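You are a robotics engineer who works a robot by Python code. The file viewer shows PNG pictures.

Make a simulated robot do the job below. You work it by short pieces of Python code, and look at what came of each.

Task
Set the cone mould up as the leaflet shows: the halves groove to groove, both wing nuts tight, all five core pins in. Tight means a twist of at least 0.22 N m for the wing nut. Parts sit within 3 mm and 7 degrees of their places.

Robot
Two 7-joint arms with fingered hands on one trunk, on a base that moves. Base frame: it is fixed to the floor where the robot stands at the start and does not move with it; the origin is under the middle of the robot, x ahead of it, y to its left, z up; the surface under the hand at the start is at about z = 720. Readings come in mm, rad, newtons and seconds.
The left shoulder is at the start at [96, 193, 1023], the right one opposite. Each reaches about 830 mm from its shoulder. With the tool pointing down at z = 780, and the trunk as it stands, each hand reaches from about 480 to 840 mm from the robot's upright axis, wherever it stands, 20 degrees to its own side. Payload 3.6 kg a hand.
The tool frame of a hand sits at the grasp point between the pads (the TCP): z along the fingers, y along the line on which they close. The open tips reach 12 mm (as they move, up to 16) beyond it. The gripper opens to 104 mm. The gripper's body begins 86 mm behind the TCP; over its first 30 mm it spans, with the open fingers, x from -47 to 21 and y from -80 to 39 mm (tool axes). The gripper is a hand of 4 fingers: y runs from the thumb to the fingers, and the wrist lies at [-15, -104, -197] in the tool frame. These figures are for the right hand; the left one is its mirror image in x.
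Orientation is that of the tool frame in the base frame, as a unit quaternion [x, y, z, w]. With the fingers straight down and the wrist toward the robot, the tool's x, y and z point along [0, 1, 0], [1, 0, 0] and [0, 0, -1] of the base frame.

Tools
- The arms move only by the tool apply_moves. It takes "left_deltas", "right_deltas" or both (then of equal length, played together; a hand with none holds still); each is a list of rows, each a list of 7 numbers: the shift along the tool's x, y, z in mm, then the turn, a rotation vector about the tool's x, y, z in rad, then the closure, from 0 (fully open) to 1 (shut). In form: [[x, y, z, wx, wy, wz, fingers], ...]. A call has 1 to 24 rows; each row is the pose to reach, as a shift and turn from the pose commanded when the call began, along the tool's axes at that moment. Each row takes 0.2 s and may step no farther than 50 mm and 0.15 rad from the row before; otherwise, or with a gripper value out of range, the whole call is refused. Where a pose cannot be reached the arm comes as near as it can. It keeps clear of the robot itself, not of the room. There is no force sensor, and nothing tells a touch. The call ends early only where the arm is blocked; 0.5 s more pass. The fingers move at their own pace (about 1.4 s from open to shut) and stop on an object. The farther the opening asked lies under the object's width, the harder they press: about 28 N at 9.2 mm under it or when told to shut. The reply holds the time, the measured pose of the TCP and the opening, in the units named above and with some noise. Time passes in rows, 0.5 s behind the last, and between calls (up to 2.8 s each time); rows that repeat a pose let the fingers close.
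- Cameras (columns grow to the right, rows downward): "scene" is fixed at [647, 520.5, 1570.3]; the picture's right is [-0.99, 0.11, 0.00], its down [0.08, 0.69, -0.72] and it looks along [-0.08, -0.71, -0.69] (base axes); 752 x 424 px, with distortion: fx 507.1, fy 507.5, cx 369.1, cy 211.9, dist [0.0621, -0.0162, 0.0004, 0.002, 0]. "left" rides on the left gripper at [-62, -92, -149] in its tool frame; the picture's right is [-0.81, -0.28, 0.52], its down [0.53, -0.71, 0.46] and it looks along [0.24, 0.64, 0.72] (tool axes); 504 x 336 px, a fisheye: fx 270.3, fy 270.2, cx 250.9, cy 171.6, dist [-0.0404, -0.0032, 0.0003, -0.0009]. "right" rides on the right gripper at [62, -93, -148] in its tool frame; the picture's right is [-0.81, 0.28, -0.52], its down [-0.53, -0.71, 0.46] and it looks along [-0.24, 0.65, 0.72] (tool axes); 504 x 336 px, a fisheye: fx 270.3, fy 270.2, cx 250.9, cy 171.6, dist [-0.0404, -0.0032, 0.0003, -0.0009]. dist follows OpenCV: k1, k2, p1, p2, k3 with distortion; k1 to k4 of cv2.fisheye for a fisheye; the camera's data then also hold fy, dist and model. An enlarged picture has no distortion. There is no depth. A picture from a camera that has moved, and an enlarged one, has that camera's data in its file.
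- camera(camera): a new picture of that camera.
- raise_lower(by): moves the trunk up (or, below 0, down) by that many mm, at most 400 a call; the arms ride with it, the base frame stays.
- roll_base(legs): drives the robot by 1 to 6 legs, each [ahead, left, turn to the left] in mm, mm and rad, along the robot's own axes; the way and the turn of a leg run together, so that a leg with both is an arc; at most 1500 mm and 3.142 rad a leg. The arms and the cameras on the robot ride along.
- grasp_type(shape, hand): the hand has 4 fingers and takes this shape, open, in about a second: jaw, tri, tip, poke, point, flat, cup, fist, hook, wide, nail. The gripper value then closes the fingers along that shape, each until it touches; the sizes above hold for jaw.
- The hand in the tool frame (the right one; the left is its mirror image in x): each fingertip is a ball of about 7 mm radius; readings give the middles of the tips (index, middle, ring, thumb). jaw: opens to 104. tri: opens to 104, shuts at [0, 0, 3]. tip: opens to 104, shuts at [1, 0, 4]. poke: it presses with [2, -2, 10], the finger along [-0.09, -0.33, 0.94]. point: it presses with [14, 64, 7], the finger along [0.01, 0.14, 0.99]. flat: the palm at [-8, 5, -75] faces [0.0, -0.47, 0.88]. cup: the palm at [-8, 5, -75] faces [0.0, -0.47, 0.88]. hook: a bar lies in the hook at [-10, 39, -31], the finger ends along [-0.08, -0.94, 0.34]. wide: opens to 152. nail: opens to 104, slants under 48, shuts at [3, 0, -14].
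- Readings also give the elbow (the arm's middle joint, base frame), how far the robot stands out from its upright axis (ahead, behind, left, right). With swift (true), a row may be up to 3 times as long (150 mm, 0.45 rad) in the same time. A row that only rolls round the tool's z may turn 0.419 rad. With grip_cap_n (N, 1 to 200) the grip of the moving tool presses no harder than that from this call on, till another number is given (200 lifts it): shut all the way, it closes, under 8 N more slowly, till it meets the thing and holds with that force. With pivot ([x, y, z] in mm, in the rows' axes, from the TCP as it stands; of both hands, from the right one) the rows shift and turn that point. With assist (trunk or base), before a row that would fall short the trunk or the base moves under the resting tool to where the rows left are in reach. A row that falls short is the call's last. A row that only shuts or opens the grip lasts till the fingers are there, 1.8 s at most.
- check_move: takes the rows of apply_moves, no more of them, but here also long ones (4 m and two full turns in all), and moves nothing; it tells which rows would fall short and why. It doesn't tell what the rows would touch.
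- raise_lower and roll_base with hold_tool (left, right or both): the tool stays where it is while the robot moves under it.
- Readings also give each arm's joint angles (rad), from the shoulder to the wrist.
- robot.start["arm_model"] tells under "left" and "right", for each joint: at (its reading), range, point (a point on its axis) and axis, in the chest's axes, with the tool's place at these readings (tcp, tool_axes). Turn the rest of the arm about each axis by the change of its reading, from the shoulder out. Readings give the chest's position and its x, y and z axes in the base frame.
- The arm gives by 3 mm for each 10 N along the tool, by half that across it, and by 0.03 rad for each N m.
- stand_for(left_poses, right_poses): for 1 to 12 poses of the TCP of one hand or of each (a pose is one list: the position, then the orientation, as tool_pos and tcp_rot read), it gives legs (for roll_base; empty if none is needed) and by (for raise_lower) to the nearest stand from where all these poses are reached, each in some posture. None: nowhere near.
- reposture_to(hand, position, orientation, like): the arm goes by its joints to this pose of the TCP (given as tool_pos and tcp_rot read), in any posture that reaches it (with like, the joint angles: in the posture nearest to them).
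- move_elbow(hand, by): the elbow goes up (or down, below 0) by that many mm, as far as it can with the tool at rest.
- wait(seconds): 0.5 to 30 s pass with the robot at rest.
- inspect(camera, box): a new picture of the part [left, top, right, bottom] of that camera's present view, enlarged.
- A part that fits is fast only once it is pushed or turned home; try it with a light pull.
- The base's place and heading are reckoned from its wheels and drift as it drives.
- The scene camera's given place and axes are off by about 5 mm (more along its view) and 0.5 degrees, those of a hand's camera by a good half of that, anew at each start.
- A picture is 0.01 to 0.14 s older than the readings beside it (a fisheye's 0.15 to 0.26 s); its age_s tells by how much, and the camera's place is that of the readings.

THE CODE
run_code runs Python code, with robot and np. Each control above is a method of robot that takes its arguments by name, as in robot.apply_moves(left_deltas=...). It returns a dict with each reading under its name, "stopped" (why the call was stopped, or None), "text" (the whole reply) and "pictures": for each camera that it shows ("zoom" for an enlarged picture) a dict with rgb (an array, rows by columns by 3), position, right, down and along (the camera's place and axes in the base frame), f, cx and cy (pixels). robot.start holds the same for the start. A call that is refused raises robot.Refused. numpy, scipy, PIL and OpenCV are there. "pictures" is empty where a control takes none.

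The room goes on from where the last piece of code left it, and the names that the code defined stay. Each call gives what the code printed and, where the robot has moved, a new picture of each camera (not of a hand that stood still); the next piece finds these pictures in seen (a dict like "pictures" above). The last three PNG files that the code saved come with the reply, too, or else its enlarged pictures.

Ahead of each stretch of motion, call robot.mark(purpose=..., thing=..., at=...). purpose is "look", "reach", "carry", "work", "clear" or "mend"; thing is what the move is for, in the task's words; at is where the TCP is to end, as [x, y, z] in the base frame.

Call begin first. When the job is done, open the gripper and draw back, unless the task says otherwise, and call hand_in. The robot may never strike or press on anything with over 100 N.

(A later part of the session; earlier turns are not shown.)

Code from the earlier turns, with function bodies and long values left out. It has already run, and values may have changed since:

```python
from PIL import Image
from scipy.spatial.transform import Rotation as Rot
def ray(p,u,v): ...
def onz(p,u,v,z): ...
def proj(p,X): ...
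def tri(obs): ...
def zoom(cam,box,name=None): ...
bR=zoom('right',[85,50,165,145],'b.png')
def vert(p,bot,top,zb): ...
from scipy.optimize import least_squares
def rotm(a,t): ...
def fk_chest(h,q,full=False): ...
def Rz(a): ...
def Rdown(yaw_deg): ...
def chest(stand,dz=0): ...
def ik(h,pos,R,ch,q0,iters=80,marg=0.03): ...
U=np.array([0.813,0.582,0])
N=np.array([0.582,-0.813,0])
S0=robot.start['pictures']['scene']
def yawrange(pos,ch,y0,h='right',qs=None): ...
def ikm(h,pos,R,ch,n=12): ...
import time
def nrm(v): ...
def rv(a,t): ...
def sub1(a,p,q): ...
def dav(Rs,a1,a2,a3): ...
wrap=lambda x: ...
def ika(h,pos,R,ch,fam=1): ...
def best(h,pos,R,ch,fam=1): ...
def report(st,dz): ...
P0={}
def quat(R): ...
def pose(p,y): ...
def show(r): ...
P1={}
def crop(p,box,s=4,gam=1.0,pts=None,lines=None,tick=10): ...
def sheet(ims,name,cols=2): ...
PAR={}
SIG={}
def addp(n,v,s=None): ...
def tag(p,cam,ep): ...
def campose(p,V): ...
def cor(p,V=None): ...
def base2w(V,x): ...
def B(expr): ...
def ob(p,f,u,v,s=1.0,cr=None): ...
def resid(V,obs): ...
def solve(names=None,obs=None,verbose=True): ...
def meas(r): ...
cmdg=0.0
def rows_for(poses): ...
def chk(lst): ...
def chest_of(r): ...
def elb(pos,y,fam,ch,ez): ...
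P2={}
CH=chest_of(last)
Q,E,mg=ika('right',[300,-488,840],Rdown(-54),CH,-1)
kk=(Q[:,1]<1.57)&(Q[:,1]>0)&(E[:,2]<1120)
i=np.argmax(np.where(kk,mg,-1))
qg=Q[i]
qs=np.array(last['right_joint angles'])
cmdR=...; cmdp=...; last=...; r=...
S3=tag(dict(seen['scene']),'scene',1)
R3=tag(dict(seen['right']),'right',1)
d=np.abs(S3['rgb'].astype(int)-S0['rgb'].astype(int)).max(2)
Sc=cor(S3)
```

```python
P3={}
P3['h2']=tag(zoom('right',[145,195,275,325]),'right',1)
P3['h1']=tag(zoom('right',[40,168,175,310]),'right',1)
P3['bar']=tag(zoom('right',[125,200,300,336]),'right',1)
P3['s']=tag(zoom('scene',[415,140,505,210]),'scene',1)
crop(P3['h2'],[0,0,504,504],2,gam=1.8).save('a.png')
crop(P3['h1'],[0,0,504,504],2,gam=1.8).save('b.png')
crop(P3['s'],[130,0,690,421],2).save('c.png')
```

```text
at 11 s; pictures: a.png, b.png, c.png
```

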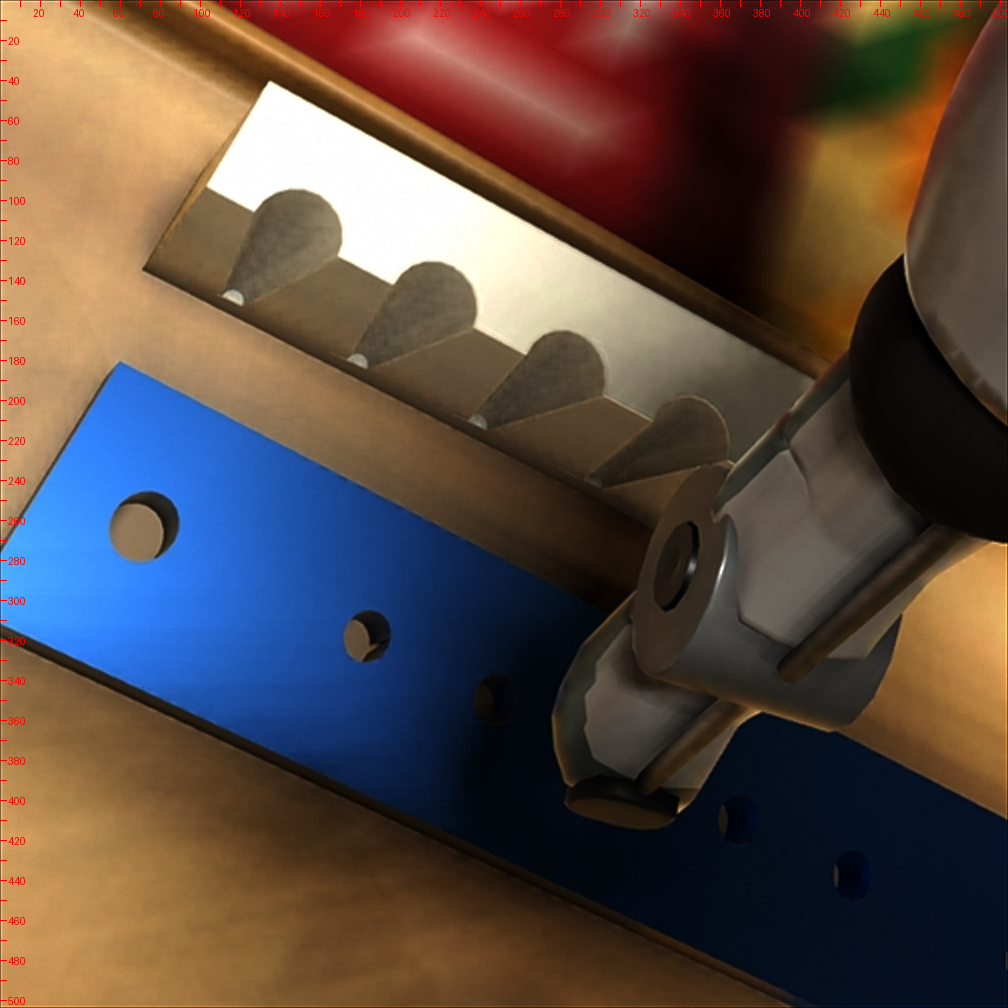

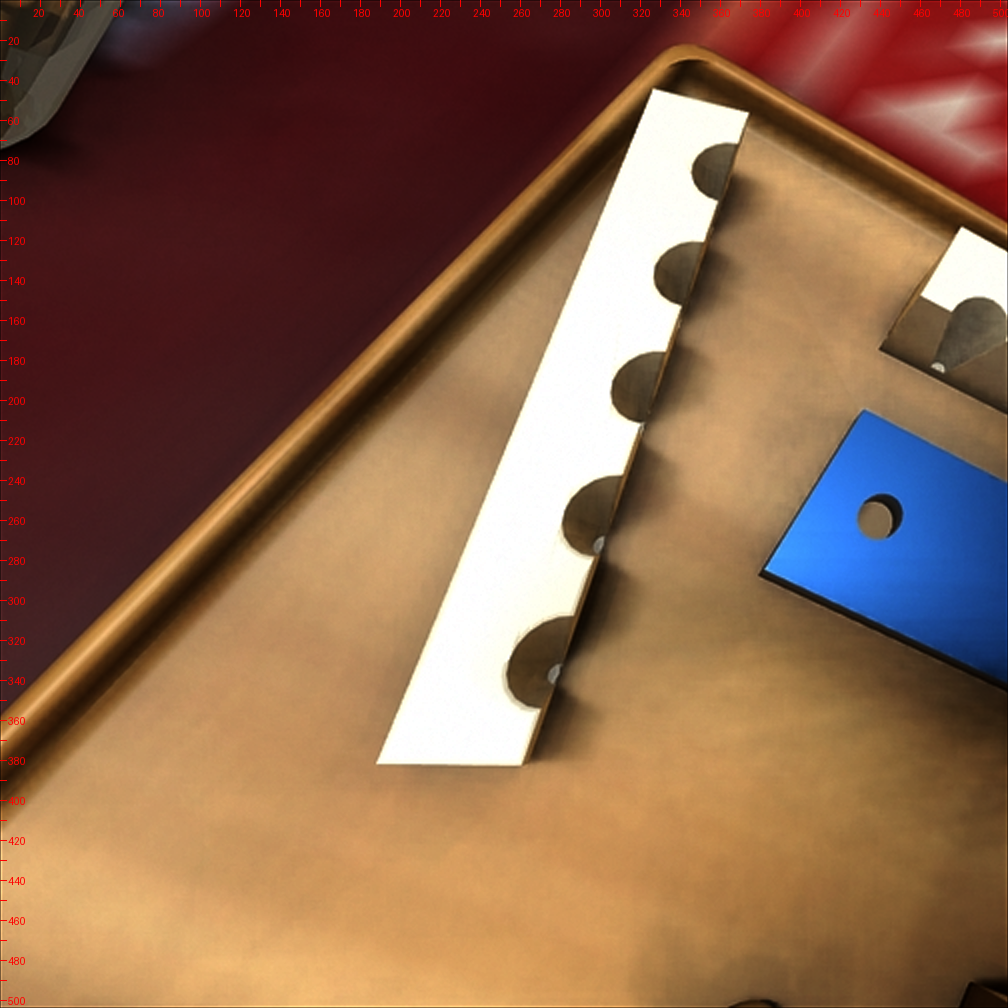

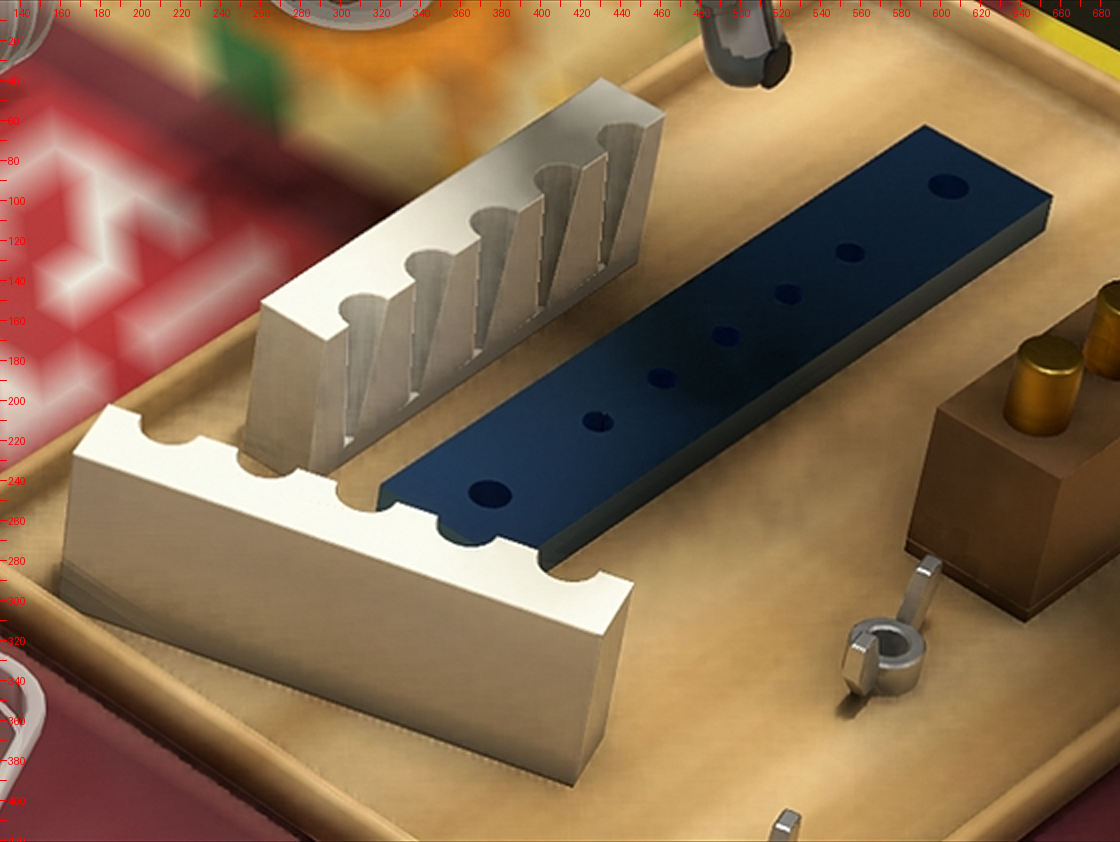

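```python
for n,v in dict(h1x=346,h1y=-402,h1yaw=np.radians(145),h2x=299,h2y=-487,h2yaw=np.radians(37),tz=723,hl=58,ht=18,hh=42,gr=7.5,pp=22,rx=245,ry=-482,ryaw=np.radians(36.5),rl=97,rw=17.5,rth=10).items(): addp(n,v,None)
def O(o,expr,zn='tz'):
    code=compile(expr,'e','eval')
    f=lambda V:np.array(eval(code,{},V),float)@Rz(V[o+'yaw']).T+[V[o+'x'],V[o+'y'],V[zn]];f.name=o+':'+expr;return f
def campose(p,V):
    c=p['cam'];Rc=np.stack([p['right'],p['down'],p['along']],1)
    u_,_,vt=np.linalg.svd(Rc);Rc=u_@vt
    o=np.array(p['position'])+Rc@np.array([V[f'{c}_t{i}'] for i in range(3)])
    Rc=Rc@Rot.from_rotvec([V[f'{c}_r{i}'] for i in range(3)]).as_matrix()
    if 'stop' in p:
        k=p['stop'];tcp=p['tcp'];D=Rot.from_rotvec([V[f'{k}_r{i}'] for i in range(3)]).as_matrix()
        o=D@(o-tcp)+tcp+[V[f'{k}_t{i}'] for i in range(3)];Rc=D@Rc
    if p['ep']==0 or c=='scene':
        D=Rz(V['dth']);piv=np.array([190,240,0.]);o=D@(o-piv)+piv+[V['dx'],V['dy'],0];Rc=D@Rc
    return o,Rc
def newstop(k,pics,tcp,st=0.25,sr=0.001):
    for i in range(3): addp(f'{k}_t{i}',0,st);addp(f'{k}_r{i}',0,sr)
    for p in pics:
        if p['cam']=='right': p['stop']=k;p['tcp']=np.array(tcp,float)
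newstop('k0',list(P0.values())+[bR],robot.start['right_tool_pos'])
newstop('k1',P1.values(),[658.6,22.1,964.4]);newstop('k2',P2.values(),[657.4,22.1,1063.1],0.5,0.002);newstop('k3',list(P3.values())+[R3],last['right_tool_pos'])
c=(0,0,2);p=P3['h2']
for o,e,u,v in [('h2','hl,-ht,hh',269,81),('h2','hl,0,hh',207,187),('h2','hl,0,0',142,269),('h2','2*pp+gr,0,hh',254,212),('h2','2*pp-gr,0,hh',338,256),('h2','pp+gr,0,hh',388,284),('h2','pp-gr,0,hh',473,328),('h2','gr,0,hh',526,355),('h2','-gr,0,hh',603,396),
 ('r','rl,-rw,rth',120,361),('r','sp,0,rth',144,526),('r','2*pp,0,rth',367,635),('r','pp,0,rth',496,700),('r','-pp,0,rth',738,820),('r','-2*pp,0,rth',852,875)]: ob(p,O(o,e),u,v,0.8,c)
p=P3['h1']
for o,e,u,v in [('h1','-hl,-ht,hh',653,89),('h1','-hl,0,hh',749,113),('h1','hl,0,hh',522,765),('h1','hl,-ht,hh',376,764),('h2','hl,-ht,hh',961,227),('h2','hl,0,0',880,349),('r','rl,-rw,rth',863,409),('r','rl,rw,rth',762,569),('r','sp,0,rth',880,516)]: ob(p,O(o,e),u,v,0.8,c)
p=P3['s'];c=(130,0,2)
for o,e,u,v in [('h2','-hl,-ht,hh',601,78),('h2','-hl,0,hh',665,115),('h2','-hl,0,0',638,262),('h2','hl,-ht,hh',261,301),('h2','hl,0,hh',328,340),('h1','-hl,-ht,hh',73,453),('h1','-hl,0,hh',108,403),('h1','hl,0,hh',633,583),('h1','hl,-ht,hh',602,635),('h1','hl,-ht,0',573,787),('h1','-hl,-ht,0',59,598),
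 ('r','-rl,-rw,rth',925,125),('r','-rl,rw,rth',1053,196),('r','-rl,rw,0',1046,229),('r','-sp,0,rth',948,186),('r','-2*pp,0,rth',850,252),('r','-pp,0,rth',788,294),('r','0,0,rth',726,336),('r','pp,0,rth',661,378),('r','2*pp,0,rth',598,421),('r','sp,0,rth',490,494),('r','rl,-rw,rth',381,485)]: ob(p,O(o,e),u,v,0.7,c)
for e,u,v in [('sp,0,hs',288,67),('pl+rt,sl,rh',153,211),('pl+rt,-sl,rh',297,199),('ll,pw+rt,rh',130,239),('ll,-pw-rt,rh',324,221)]: ob(P2['rB'],B(e),u,v,1.2)
for e,u,v in [('-sp,0,hs',354,317),('-ll,pw+rt,0',169,266),('-pl-rt,sl,0',198,286),('-ll,-pw-rt,rh',355,219),('-ll,-pw,0',325,225),('-pl-rt,-sl,rh',336,249)]: ob(P2['rA'],B(e),u,v,1.2)
t=time.time();solve();print(time.time()-t)
```

```text
scene_t0=-4.173(2.6) scene_r0=0.00462(0.0013) scene_t1=0.5295(2.6) scene_r1=0.01065(0.0021) scene_t2=-6.052(2.5) scene_r2=-0.002514(0.0021) right_t0=-2.749(1.8) right_r0=0.0007981(0.0017) right_t1=1.786(1.6) right_r1=-0.005231(0.0018) right_t2=-2.816(2.1) right_r2=0.0011(0.0019) left_t0=-0.1712(2.2) left_r0=0.002317(0.0038) left_t1=0.5009(2.1) left_r1=0.001234(0.0038) left_t2=-2.876(2.5) left_r2=0.0007433(0.0036) dx=1.629(0.94) dy=2.854(0.96) dth=0.003067(0.0016) bx=701.3(1.4) by=2.799(1.8) bz=732.3(2.7) byaw=0.6222(0.0025) sp=80.01(0.096) hs=65.67(0.2) pl=58.44(0.12) pw=18.57(0.087) rt=5.784(0.084) rh=8.571(0.11) ll=57.78(0.093) sl=17.89(0.052) ch=1.522(0.23) bl=98.93(0.3) bw=34.14(0.23) h1x=341.7(1.5) h1y=-401.7(1.4) h1yaw=2.528(0.0031) h2x=293.1(1.7) h2y=-486.4(1.4) h2yaw=0.6526(0.0031) tz=722.4(2.7) hl=57.9(0.13) ht=18.08(0.14) hh=41(0.29) gr=6.685(0.11) pp=22(0.071) rx=239.1(1.6) ry=-482.1(1.3) ryaw=0.6327(0.0027) rl=95.05(0.23) rw=17.93(0.13) rth=9.423(0.29) k0_t0=0.001344(0.25) k0_r0=0.0001889(0.00092) k0_t1=-0.0003949(0.25) k0_r1=-5.81e-05(0.00092) k0_t2=0.001331(0.24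) k0_r2=0.000188(0.00099) k1_t0=-0.05809(0.24) k1_r0=-0.0003986(0.00094) k1_t1=-0.1684(0.26) k1_r1=0.0001306(0.00093) k1_t2=0.04661(0.23) k1_r2=-0.0003563(0.00088) k2_t0=0.1148(0.41) k2_r0=0.002876(0.0017) k2_t1=0.6955(0.52) k2_r1=-0.0003178(0.0014) k2_t2=-0.1092(0.41) k2_r2=0.0001458(0.0013) k3_t0=0.02643(0.25) k3_r0=-0.0001442(0.00098) k3_t1=0.01205(0.25) k3_r1=0.0002063(0.00097) k3_t2=-0.0299(0.25) k3_r2=0.0002038(0.0009)
rms 0.6102471624507322
15.648357391357422
at 11 s; pictures: none, as the robot has not moved
```

```python
from scipy.spatial.transform import Slerp
from scipy.ndimage import gaussian_filter1d
LOG=[]
def plan(wps,vmax=44,wmax=0.135,blend=25,ramp=2.0,vend=None):
    """wps: list of (pos,R or yaw,grip); returns rows of (p,R,g) along a smoothed path"""
    Ps=[cmdp]+[np.array(w[0],float) for w in wps]
    Rs=[cmdR]+[(Rdown(w[1]) if np.isscalar(w[1]) else w[1]) for w in wps]
    Gs=[cmdg]+[w[2] for w in wps]
    ds=[max(np.linalg.norm(Ps[i+1]-Ps[i]),Rot.from_matrix(Rs[i].T@Rs[i+1]).magnitude()*vmax/wmax,1e-3) for i in range(len(wps))]
    S=np.r_[0,np.cumsum(ds)];n=max(int(S[-1]*2),20);s=np.linspace(0,S[-1],n)
    Pp=np.stack([np.interp(s,S,[p[k] for p in Ps]) for k in range(3)],1)
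    Qq=Slerp(S,Rot.from_matrix(Rs))(np.clip(s,0,S[-1])).as_quat()
    for i in range(1,n):
        if Qq[i]@Qq[i-1]<0:Qq[i]*=-1
    if len(wps)>1 and blend>0:
        sg=blend/2/(s[1]-s[0])
        def sm(A):
            m=min(n-1,int(4*sg)+1);E=np.vstack([2*A[0]-A[m:0:-1],A,2*A[-1]-A[-2:-m-2:-1]])
            return gaussian_filter1d(E,sg,axis=0,mode='nearest')[m:m+n]
        Pp=sm(Pp);Qq=sm(Qq)
    for N_ in range(1,200):
        k=np.arange(N_)+0.5;v=np.minimum(1,np.minimum((k+0.3)/ramp,(N_-k+0.1)/(vend or ramp)))
        if v.sum()*vmax>=S[-1]:break
    sr=np.cumsum(v)/v.sum()*S[-1];out=[]
    for x in sr:
        p=np.array([np.interp(x,s,Pp[:,k]) for k in range(3)]);q=np.array([np.interp(x,s,Qq[:,k]) for k in range(4)])
        out.append((p,Rot.from_quat(q).as_matrix(),float(np.interp(x,S,Gs))))
    out[-1]=(Ps[-1],Rs[-1],Gs[-1]);return out
def run(rows,verbose=True,**kw):
    global cmdp,cmdR,cmdg,last
    while rows:
        part,rows=rows[:24],rows[24:]
        r=robot.apply_moves(right_deltas=rows_for(part),**kw);last=r
        cmdp,cmdR,cmdg=part[-1];cmdp=np.array(cmdp,float)
        p,R=meas(r);LOG.append((cmdp.copy(),cmdR.copy(),cmdg,r))
        if r['stopped'] or np.linalg.norm(p-cmdp)>6:
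            print('!!',r['stopped'],r['text'][:400]);break
    if verbose:
        print('t',r['time'],'pos',p,'err',p-cmdp,'rot err',np.round(Rot.from_matrix(R@cmdR.T).as_rotvec(),4).tolist(),'open',r['right_opening'],'g',round(cmdg,3))
        print('  tips',r['right_fingertips'],'q',r['right_joint angles'],'elbow',r['right_elbow'],'chest z',r['chest position'][2])
    return r
def go(wps,cap=None,**kw):
    rows=plan(wps,**kw)
    return run(rows,**({'grip_cap_n':cap} if cap else {}))
def grip(g,cap=None): return run([(cmdp,cmdR,g)],**({'grip_cap_n':cap} if cap else {}))
def check(wps,**kw):
    rows=plan(wps,**kw);print(len(rows),'rows');print(robot.check_move(right_deltas=rows_for(rows[:24]))['text'])
h2c=O('h2','0,-9,hh')(PAR);h2yaw=np.degrees(PAR['h2yaw'])-90;print(h2c,h2yaw)
tgt=h2c+[0,0,-4]
robot.mark(purpose='reach',thing='first mould half',at=tgt.tolist())
go([(h2c+[0,0,35],h2yaw,0.5),(tgt,h2yaw,0.55)],vmax=25)
z=zoom('scene',[425,110,505,190],'a.png');z=zoom('right',[150,140,320,310],'b.png')
```

```text
[ 298.55 -493.52  763.4 ] -52.60725279507716
t 12.2 pos [ 297.4 -492.6  759.1] err [-1.15  0.92 -0.3 ] rot err [0.0006, -0.0019, 0.001] open 45.0 g 0.55
  tips [[8.4, 29.8, 4.3], [-8.2, 29.7, 3.8], [-25.3, -7.2, -55.6], [-0.2, -30.9, 3.2]] q [-0.227, 0.611, 1.319, 1.382, 1.028, -1.045, -0.204] elbow [110.8, -153.7, 943.2] chest z 1127.6
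at 12 s; pictures: scene, right, a.png, b.png
```

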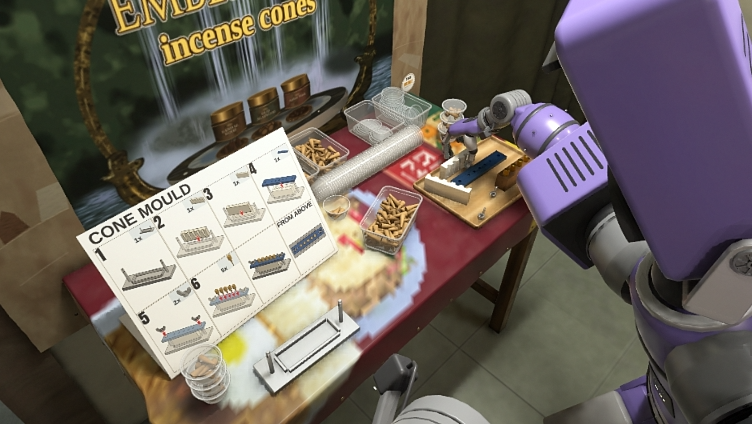

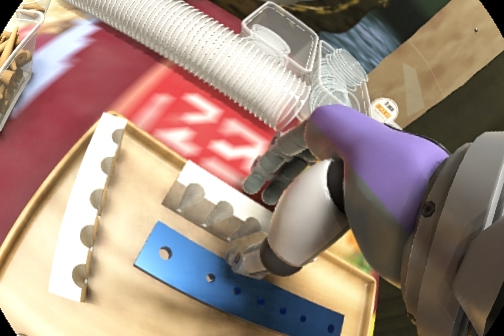

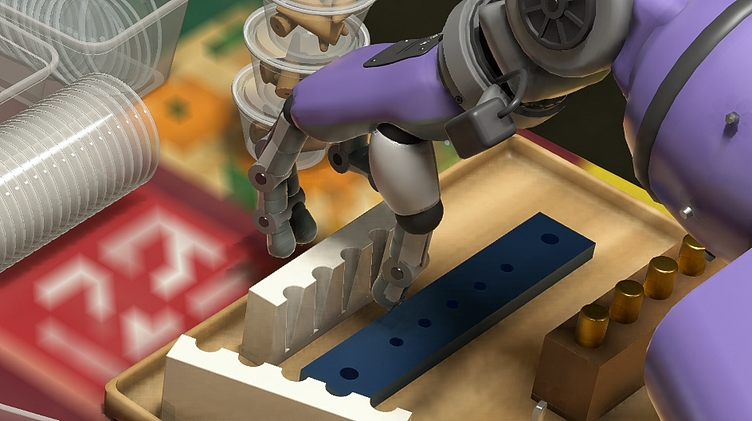

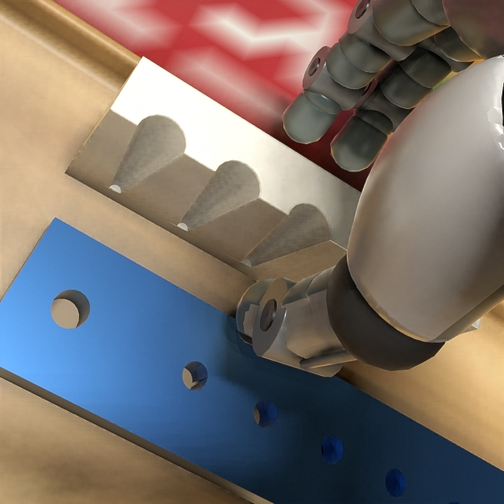

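```python
def shot(cam,box,name=None): return tag(zoom(cam,box,name),cam,1)
def boxfor(cam,pts,m=8):
    p=cor(tag(dict(robot.camera(camera=cam)['pictures'][cam]),cam,1));uv=proj(p,np.array(pts))
    H,W=p['rgb'].shape[:2]
    return [max(0,uv[:,0].min()-m),max(0,uv[:,1].min()-m),min(W,uv[:,0].max()+m),min(H,uv[:,1].max()+m)]
def tipsw(r=None):
    r=r or last;p,R=meas(r);return np.array(r['right_fingertips'])@R.T+p
def ballline(pc,c,rad=7):
    d=nrm(c-pc['position']);a=nrm(np.cross(d,[0.3,0.2,1]));b=np.cross(d,a);t=np.linspace(0,2*np.pi,40)
    return proj(pc,c+rad*(np.outer(np.cos(t),a)+np.outer(np.sin(t),b)))
P4={}
P4['t']=shot('right',[225,150,305,230])
P4['h2']=shot('right',[130,150,270,290])
P4['h1']=shot('right',[20,105,170,310])
P4['s']=shot('scene',[435,130,485,178])
st4=last
pc=cor(P4['t']);ps=cor(P4['s'])
sheet([crop(P4['t'],[0,0,504,504],1,lines=[ballline(pc,c) for c in tipsw()],tick=0),crop(P4['s'],[100,0,650,421],1,gam=0.7,lines=[ballline(ps,c) for c in tipsw()],tick=0)],'a.png')
crop(P4['h2'],[0,0,504,504],2,gam=1.3).save('b.png');crop(P4['h1'],[0,0,504,504],2,gam=1.5).save('c.png')
```

```text
at 12 s; pictures: a.png, b.png, c.png
```

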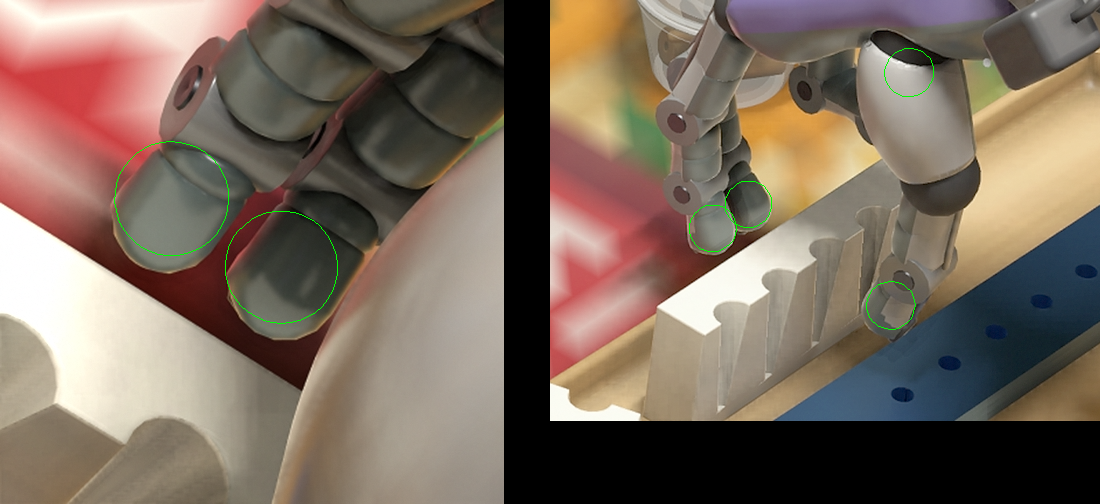

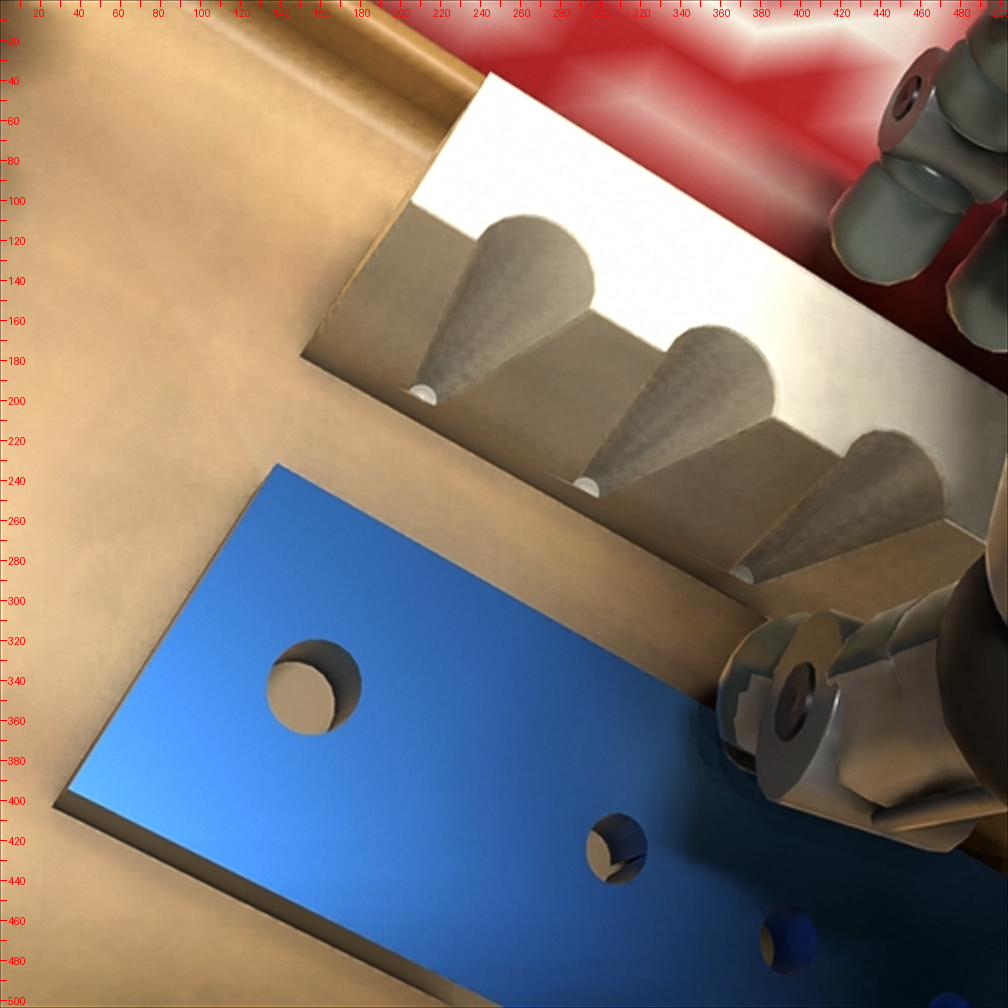

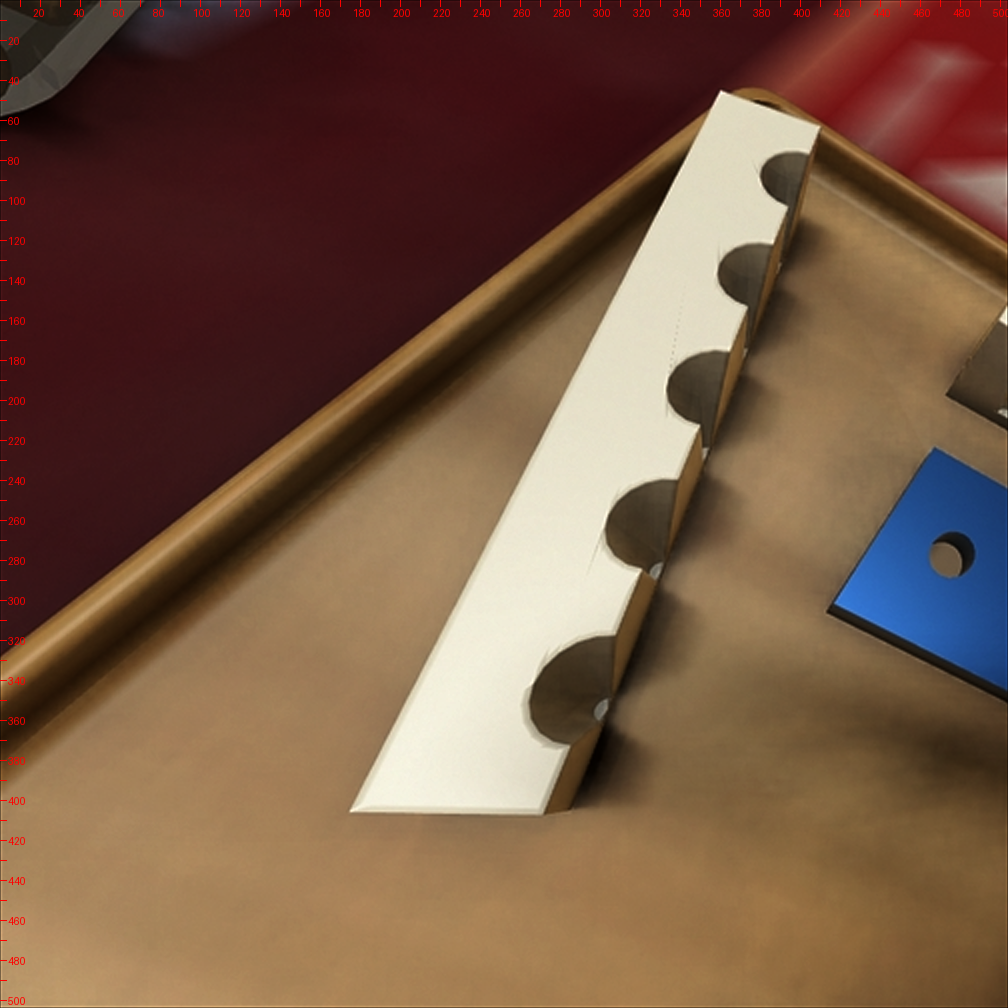

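```python
newstop('k4',P4.values(),last['right_tool_pos'],0.5,0.001)
for i in range(3): SIG[f'k3_t{i}']=0.5;SIG[f'k1_t{i}']=0.4;SIG[f'k0_t{i}']=0.4
c=(0,0,2);p=P4['h2']
for o,e,u,v in [('h2','hl,-ht,hh',490,71),('h2','hl,0,hh',410,201),('h2','hl,0,0',299,355),('h2','2*pp+gr,0,hh',476,240),('h2','2*pp-gr,0,hh',591,309),('h2','pp+gr,0,hh',666,353),('h2','pp-gr,0,hh',773,417),('h2','gr,0,hh',843,458),('h2','-gr,0,hh',944,519),
 ('r','rl,-rw,rth',277,462),('r','rl,rw,rth',67,789),('r','rl,rw,0',51,806),('r','sp,0,rth',313.5,687),('r','2*pp,0,rth',616,848),('r','pp,0,rth',789,939)]: ob(p,O(o,e),u,v,1.0,c)
p=P4['h1']
for o,e,u,v in [('h1','-hl,-ht,hh',721,91),('h1','-hl,0,hh',821,127),('h1','hl,0,hh',545,814),('h1','hl,-ht,hh',349,812),('h1','hl,0,0',570,810),('h2','hl,0,0',945,394),('r','rl,-rw,rth',934,447),('r','rl,rw,0',826,611),('r','sp,0,rth',952,554)]: ob(p,O(o,e),u,v,0.8,c)
c=(100,0,1);p=P4['s']
for o,e,u,v in [('h2','hl,-ht,hh',656-550,308),('h2','hl,0,hh',700-550,335),('r','2*pp,0,rth',903-550,395),('r','pp,0,rth',949-550,363),('r','0,0,rth',996-550,332)]: ob(p,O(o,e),u,v,1.2,c)
solve()
print(O('h2','0,-9,hh')(PAR))
robot.mark(purpose='reach',thing='first mould half',at=cmdp.tolist())
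r=grip(1.0,cap=15)
```

```text
scene_t0=-4.595(2.5) scene_r0=0.004563(0.0013) scene_t1=0.8289(2.5) scene_r1=0.01028(0.0021) scene_t2=-6.285(2.5) scene_r2=-0.001647(0.0021) right_t0=-2.963(1.8) right_r0=0.0001635(0.0016) right_t1=1.002(1.6) right_r1=-0.004644(0.0018) right_t2=-2.188(2.1) right_r2=0.001353(0.0019) left_t0=-0.3415(2.2) left_r0=0.00286(0.0039) left_t1=0.1892(2.1) left_r1=0.001014(0.0038) left_t2=-2.083(2.4) left_r2=0.0007953(0.0036) dx=1.295(1) dy=2.632(1) dth=0.003254(0.0016) bx=702(1.3) by=2.769(1.8) bz=732(2.6) byaw=0.6217(0.0025) sp=80.02(0.096) hs=65.7(0.2) pl=58.44(0.12) pw=18.57(0.087) rt=5.787(0.084) rh=8.573(0.11) ll=57.79(0.094) sl=17.9(0.052) ch=1.533(0.23) bl=98.95(0.3) bw=34.15(0.23) h1x=342.2(1.5) h1y=-402.2(1.4) h1yaw=2.528(0.0028) h2x=293.5(1.7) h2y=-486.9(1.4) h2yaw=0.6524(0.003) tz=721.4(2.7) hl=58(0.12) ht=18.12(0.11) hh=41.05(0.25) gr=6.628(0.068) pp=22.01(0.056) rx=239.5(1.7) ry=-482.5(1.3) ryaw=0.6324(0.0026) rl=95.04(0.18) rw=17.98(0.085) rth=9.469(0.25) k0_t0=-0.009834(0.4) k0_r0=0.0003519(0.00093) k0_t1=-0.004372(0.4) k0_r1=-0.0001484(0.00091) k0_t2=0.04242(0.37) k0_r2=0.0002385(0.00099) k1_t0=-0.1349(0.36) k1_r0=-0.0002805(0.00093) k1_t1=-0.3833(0.42) k1_r1=0.0001407(0.00093) k1_t2=0.04876(0.34) k1_r2=-0.0002786(0.00086) k2_t0=0.09085(0.42) k2_r0=0.002672(0.0017) k2_t1=0.61(0.51) k2_r1=-0.0002183(0.0014) k2_t2=-0.1041(0.42) k2_r2=0.0001723(0.0013) k3_t0=-0.2787(0.39) k3_r0=-4.703e-05(0.00097) k3_t1=0.09733(0.36) k3_r1=0.000114(0.00094) k3_t2=-0.6029(0.44) k3_r2=0.0005227(0.00085) k4_t0=0.407(0.39) k4_r0=-0.0002016(0.00097) k4_t1=-0.09579(0.36) k4_r1=0.0003487(0.00096) k4_t2=0.4929(0.44) k4_r2=-0.0004838(0.00087)
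rms 0.630148154966735
  out right h2:pp+gr,0,hh 193.8 141.8 [2.17 0.55]
  out scene h1:-hl,-ht,0 159.2 298.8 [-1.28  1.93]
  out scene h2:hl,0,hh 250.0 335.0 [ 4.43 -0.23]
[ 298.94 -494.02  762.43]
t 14.1 pos [ 297.4 -492.7  758.8] err [-1.15  0.82 -0.6 ] rot err [0.0, 0.0, 0.001] open 11.1 g 1.0
  tips [[9.1, 12.1, 3.7], [-9.4, 13.4, 3.7], [-25.0, -7.3, -60.0], [-0.3, -10.3, 1.6]] q [-0.227, 0.611, 1.319, 1.382, 1.026, -1.045, -0.202] elbow [110.8, -153.7, 943.2] chest z 1127.5
at 14 s; pictures: scene, right
```

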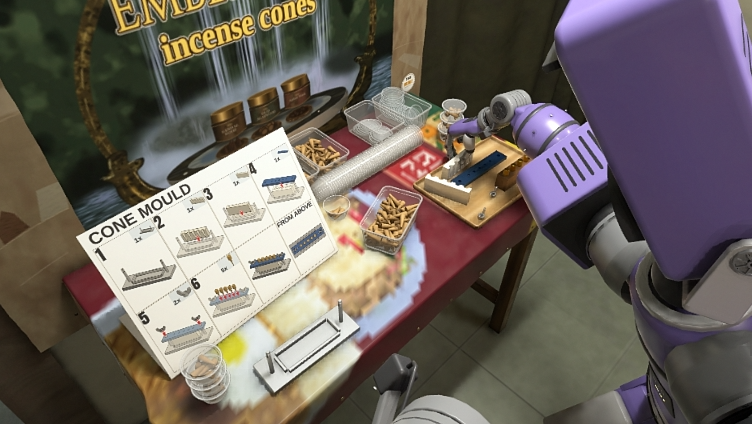

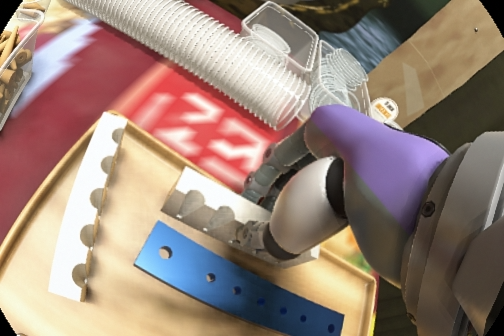

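```python
P5={}
P5['h2']=shot('right',[130,150,270,290]);P5['e']=shot('right',[270,220,340,290])
P5['s']=shot('scene',[435,130,485,178])
crop(P5['h2'],[0,0,504,504],2,gam=1.3).save('b.png');crop(P5['s'],[100,0,650,421],2,gam=0.7).save('a.png');crop(P5['e'],[0,0,504,504],1).save('c.png')
```

```text
at 14 s; pictures: b.png, a.png, c.png
```

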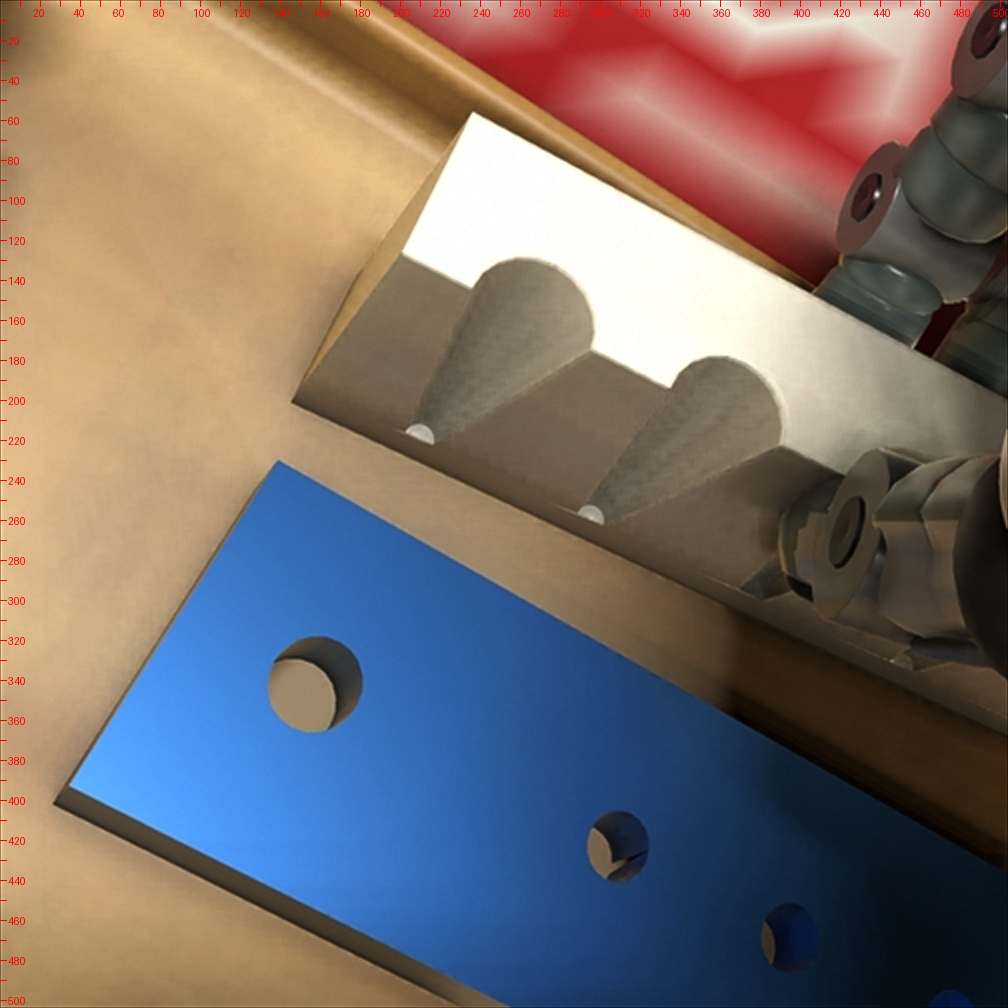

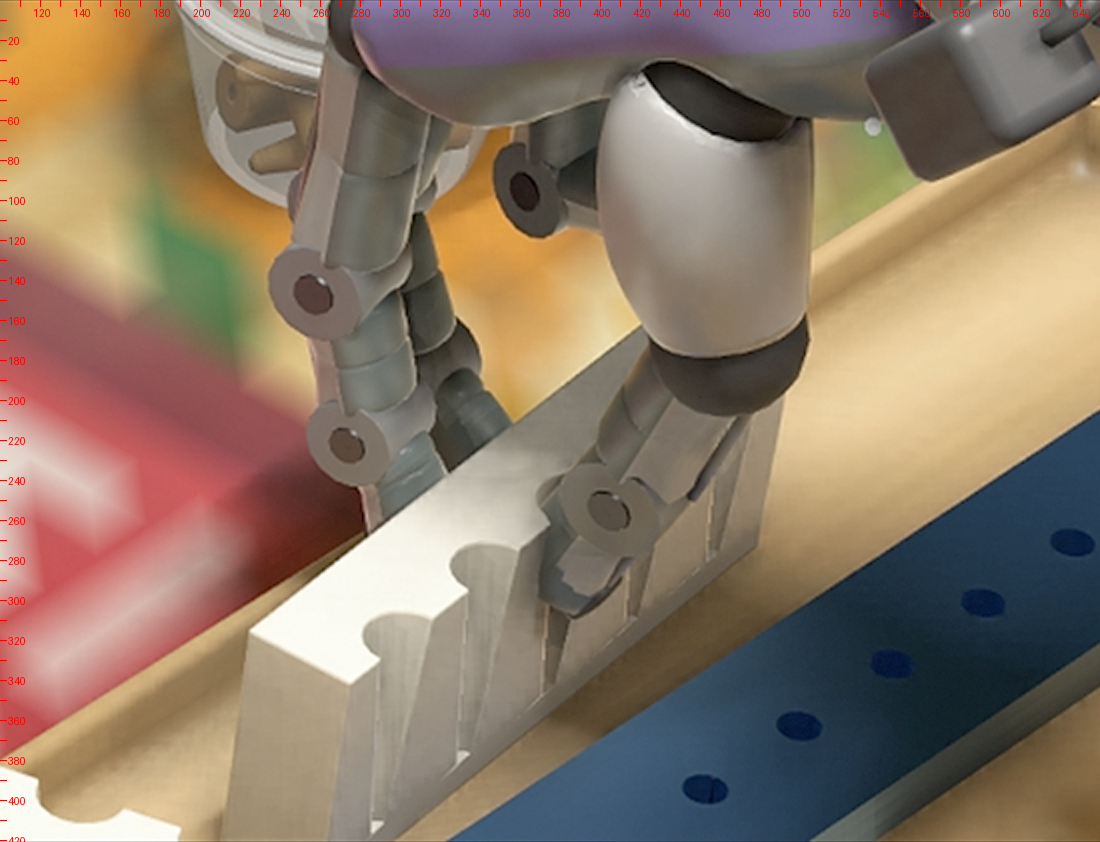

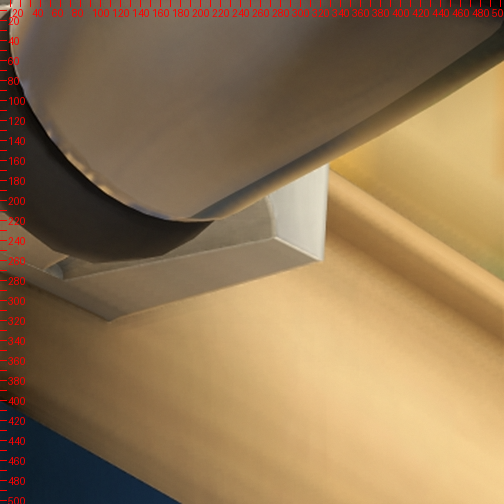

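```python
def pk(p,X,u,v,cr=None,s=1.0):
    if cr: l,t,sc=cr;u=l+(u-(sc-1)/2)/sc;v=t+(v-(sc-1)/2)/sc
    return (p,np.array(X,float),u,v,s)
def fitpose(picks,p0,R0,free=(1,1,1,1,1,1),prior=None,verbose=True):
    cs={id(q[0]):cor(q[0]) for q in picks};free=np.array(free,bool)
    def un(x):
        y=np.zeros(6);y[free]=x;return p0+y[:3],Rot.from_rotvec(y[3:]).as_matrix()@R0,y
    def F(x):
        p,R,y=un(x);e=np.concatenate([(proj(cs[id(q)],R@X+p)[0]-(u,v))/s for q,X,u,v,s in picks])
        return e if prior is None else np.r_[e,y/np.array(prior)]
    r=least_squares(F,np.zeros(free.sum()),x_scale=np.array([1,1,1,.02,.02,.02])[free],loss='soft_l1',f_scale=2)
    p,R,y=un(r.x);sd=np.sqrt(np.diag(np.linalg.pinv(r.jac.T@r.jac)))
    if verbose: print('fit pos',p,'ypr',Rot.from_matrix(R).as_euler('ZYX',degrees=True),'sd',np.round(sd,4).tolist(),'\n  res',np.round(r.fun[:2*len(picks)],1).tolist())
    return p,R
HL,HT,HH,GR=58,18.05,41,6.63
c=(0,0,2);p=P5['h2']
pks=[pk(p,X,u,v,c) for X,u,v in [((HL,-HT,HH),472,112),((HL,0,HH),401,253),((HL,0,0),291,402),((44+GR,0,HH),471,290),((44-GR,0,HH),590,350),((22+GR,0,HH),669,389),((22-GR,0,HH),780,447)]]
pks+=[pk(P5['e'],(-HL,0,HH),323,260),pk(P5['e'],(-HL,0,0),108,321),pk(P5['e'],(-44-GR,0,HH),274,237)]
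ph,Rh=fitpose(pks,np.array([PAR['h2x'],PAR['h2y'],PAR['tz']]),Rz(PAR['h2yaw']))
c=(100,0,2);p=P5['s']
pk2=[pk(p,X,u,v,c) for X,u,v in [((HL,-HT,HH),249,631),((HL,0,HH),350,685),((-HL,0,0),756,547)]]
ph2,Rh2=fitpose(pks+pk2,ph,Rh)
tp,tR=meas(last);inh=(tR.T@(ph-tp),tR.T@Rh);print(inh)
def tool_for(pw,Rw,inh):
    Rt=Rw@inh[1].T;return np.array(pw)-Rt@inh[0],Rt
pT,RT=tool_for(base2w(PAR,(0,3,22)),Rz(PAR['byaw']),inh);print(pT,RT)
wps=[(cmdp+[0,0,75],cmdR,1),([480,-270,868],RT,1),(pT+[-20,-25,75],RT,1),(pT,RT,1)]
check(wps,blend=40,vend=3)
```

```text
fit pos [ 290.91 -486.29  721.43] ypr [41.74 -0.36 -0.03] sd [0.0953, 0.2737, 0.2995, 0.0038, 0.0031, 0.0021] 
  res [-0.4, 0.2, -0.2, 0.3, -1.2, -0.2, -0.2, -0.5, 1.1, 0.2, 0.2, 0.1, 1.0, -0.5, -1.9, 0.5, 1.8, -0.1, 0.0, -0.2]
fit pos [ 290.91 -486.56  721.08] ypr [41.63 -0.2  -0.04] sd [0.0908, 0.1844, 0.1985, 0.0031, 0.0024, 0.0015] 
  res [-0.3, 0.5, -0.1, 0.2, -0.4, -0.3, -0.2, -0.6, 1.0, 0.0, -0.1, -0.1, 0.6, -0.7, -2.6, 0.4, 2.1, 0.1, -0.7, -0.4, 0.6, -0.0, 0.7, -0.5, 0.7, -1.0]
(array([-1.26, -9.04, 37.37]), array([[ 1.  , -0.07, -0.01],
       [-0.07, -1.  , -0.  ],
       [-0.01,  0.  , -1.  ]]))
[706.24  -1.74 791.39] [[ 0.85  0.52 -0.01]
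 [ 0.52 -0.85 -0.  ]
 [-0.01 -0.   -1.  ]]
20 rows
every row is in reach
right fingertips at the last pose, as now bent (base frame): [[720.0, -7.0, 787.0], [705.0, -18.0, 787.0], [682.0, -9.0, 852.0], [701.0, 7.0, 789.0]]
at 14 s; pictures: scene
```

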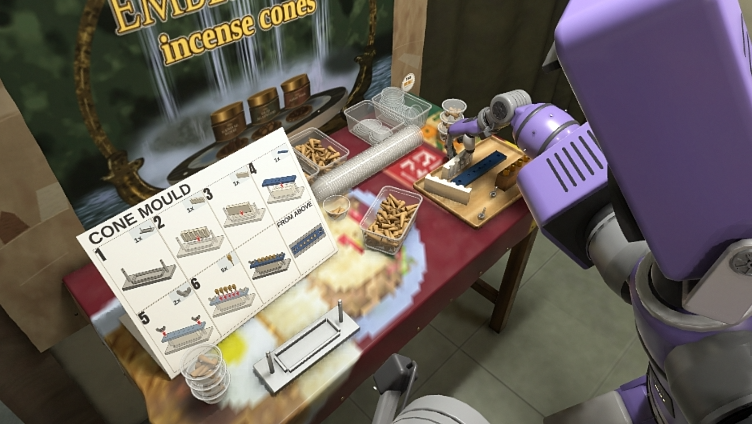

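```python
def w2base(x): return (np.array(x,float)-[PAR['bx'],PAR['by'],PAR['bz']])@Rz(PAR['byaw'])
wps=[(cmdp+[0,0,70],cmdR,1),([480,-270,866],RT,1),(pT+[-3,-3,70],RT,1),(pT,RT,1)]
rows=plan(wps,blend=36,vend=3)
for p,R,g in rows[-7:]: print(w2base(p+R@inh[0]))
print([np.round(p-cmdp).tolist() for p,R,g in rows[:5]])
robot.mark(purpose='carry',thing='first mould half',at=(pT-[0,0,22]).tolist())
r=run(rows)
```

```text
[-129.73  -29.68   93.72]
[-87.67 -18.96  93.15]
[-45.65  -8.26  92.52]
[-10.37   0.69  84.59]
[-2.    2.66 53.67]
[-0.52  2.91 30.67]
[-0.  3. 22.]
[[0.0, 0.0, 17.0], [1.0, 2.0, 54.0], [19.0, 23.0, 73.0], [46.0, 56.0, 79.0], [73.0, 90.0, 85.0]]
t 18.7 pos [705.1  -1.6 791.6] err [-1.14  0.14  0.21] rot err [0.0035, 0.001, -0.0001] open 8.8 g 1
  tips [[9.7, 10.6, 3.9], [-8.5, 12.0, 3.7], [-25.9, -3.9, -65.6], [0.4, -10.7, 3.5]] q [1.562, 0.822, -1.286, 1.923, 0.597, -1.869, 1.99] elbow [474.1, -157.5, 1000.7] chest z 1127.2
at 19 s; pictures: scene, right
```

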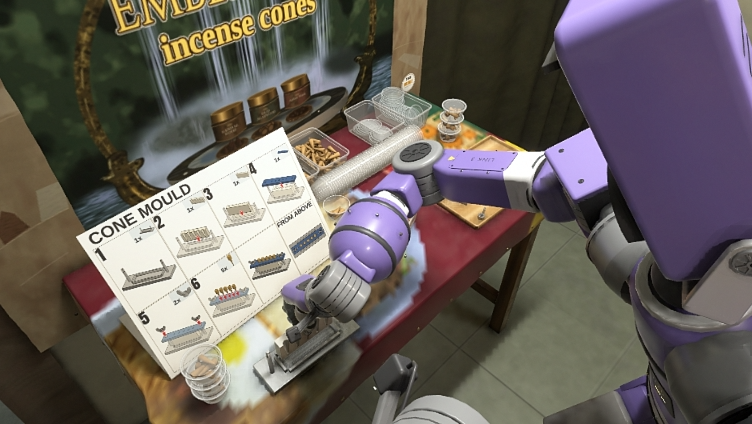

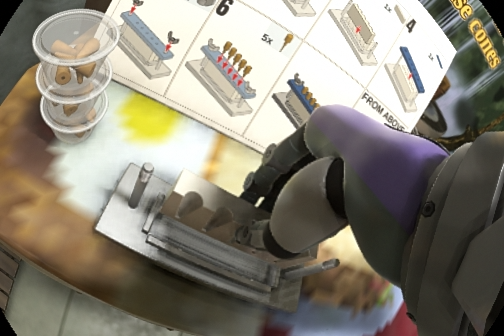

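```python
P6={}
P6['B']=shot('right',[115,155,235,275]);P6['A']=shot('right',[245,225,345,325])
P6['s']=shot('scene',[255,315,360,385])
crop(P6['B'],[0,0,504,504],2,gam=0.8).save('a.png');crop(P6['A'],[0,0,504,504],2,gam=0.7).save('b.png');crop(P6['s'],[60,0,700,421],2,gam=0.7).save('c.png')
```

```text
at 19 s; pictures: a.png, b.png, c.png
```

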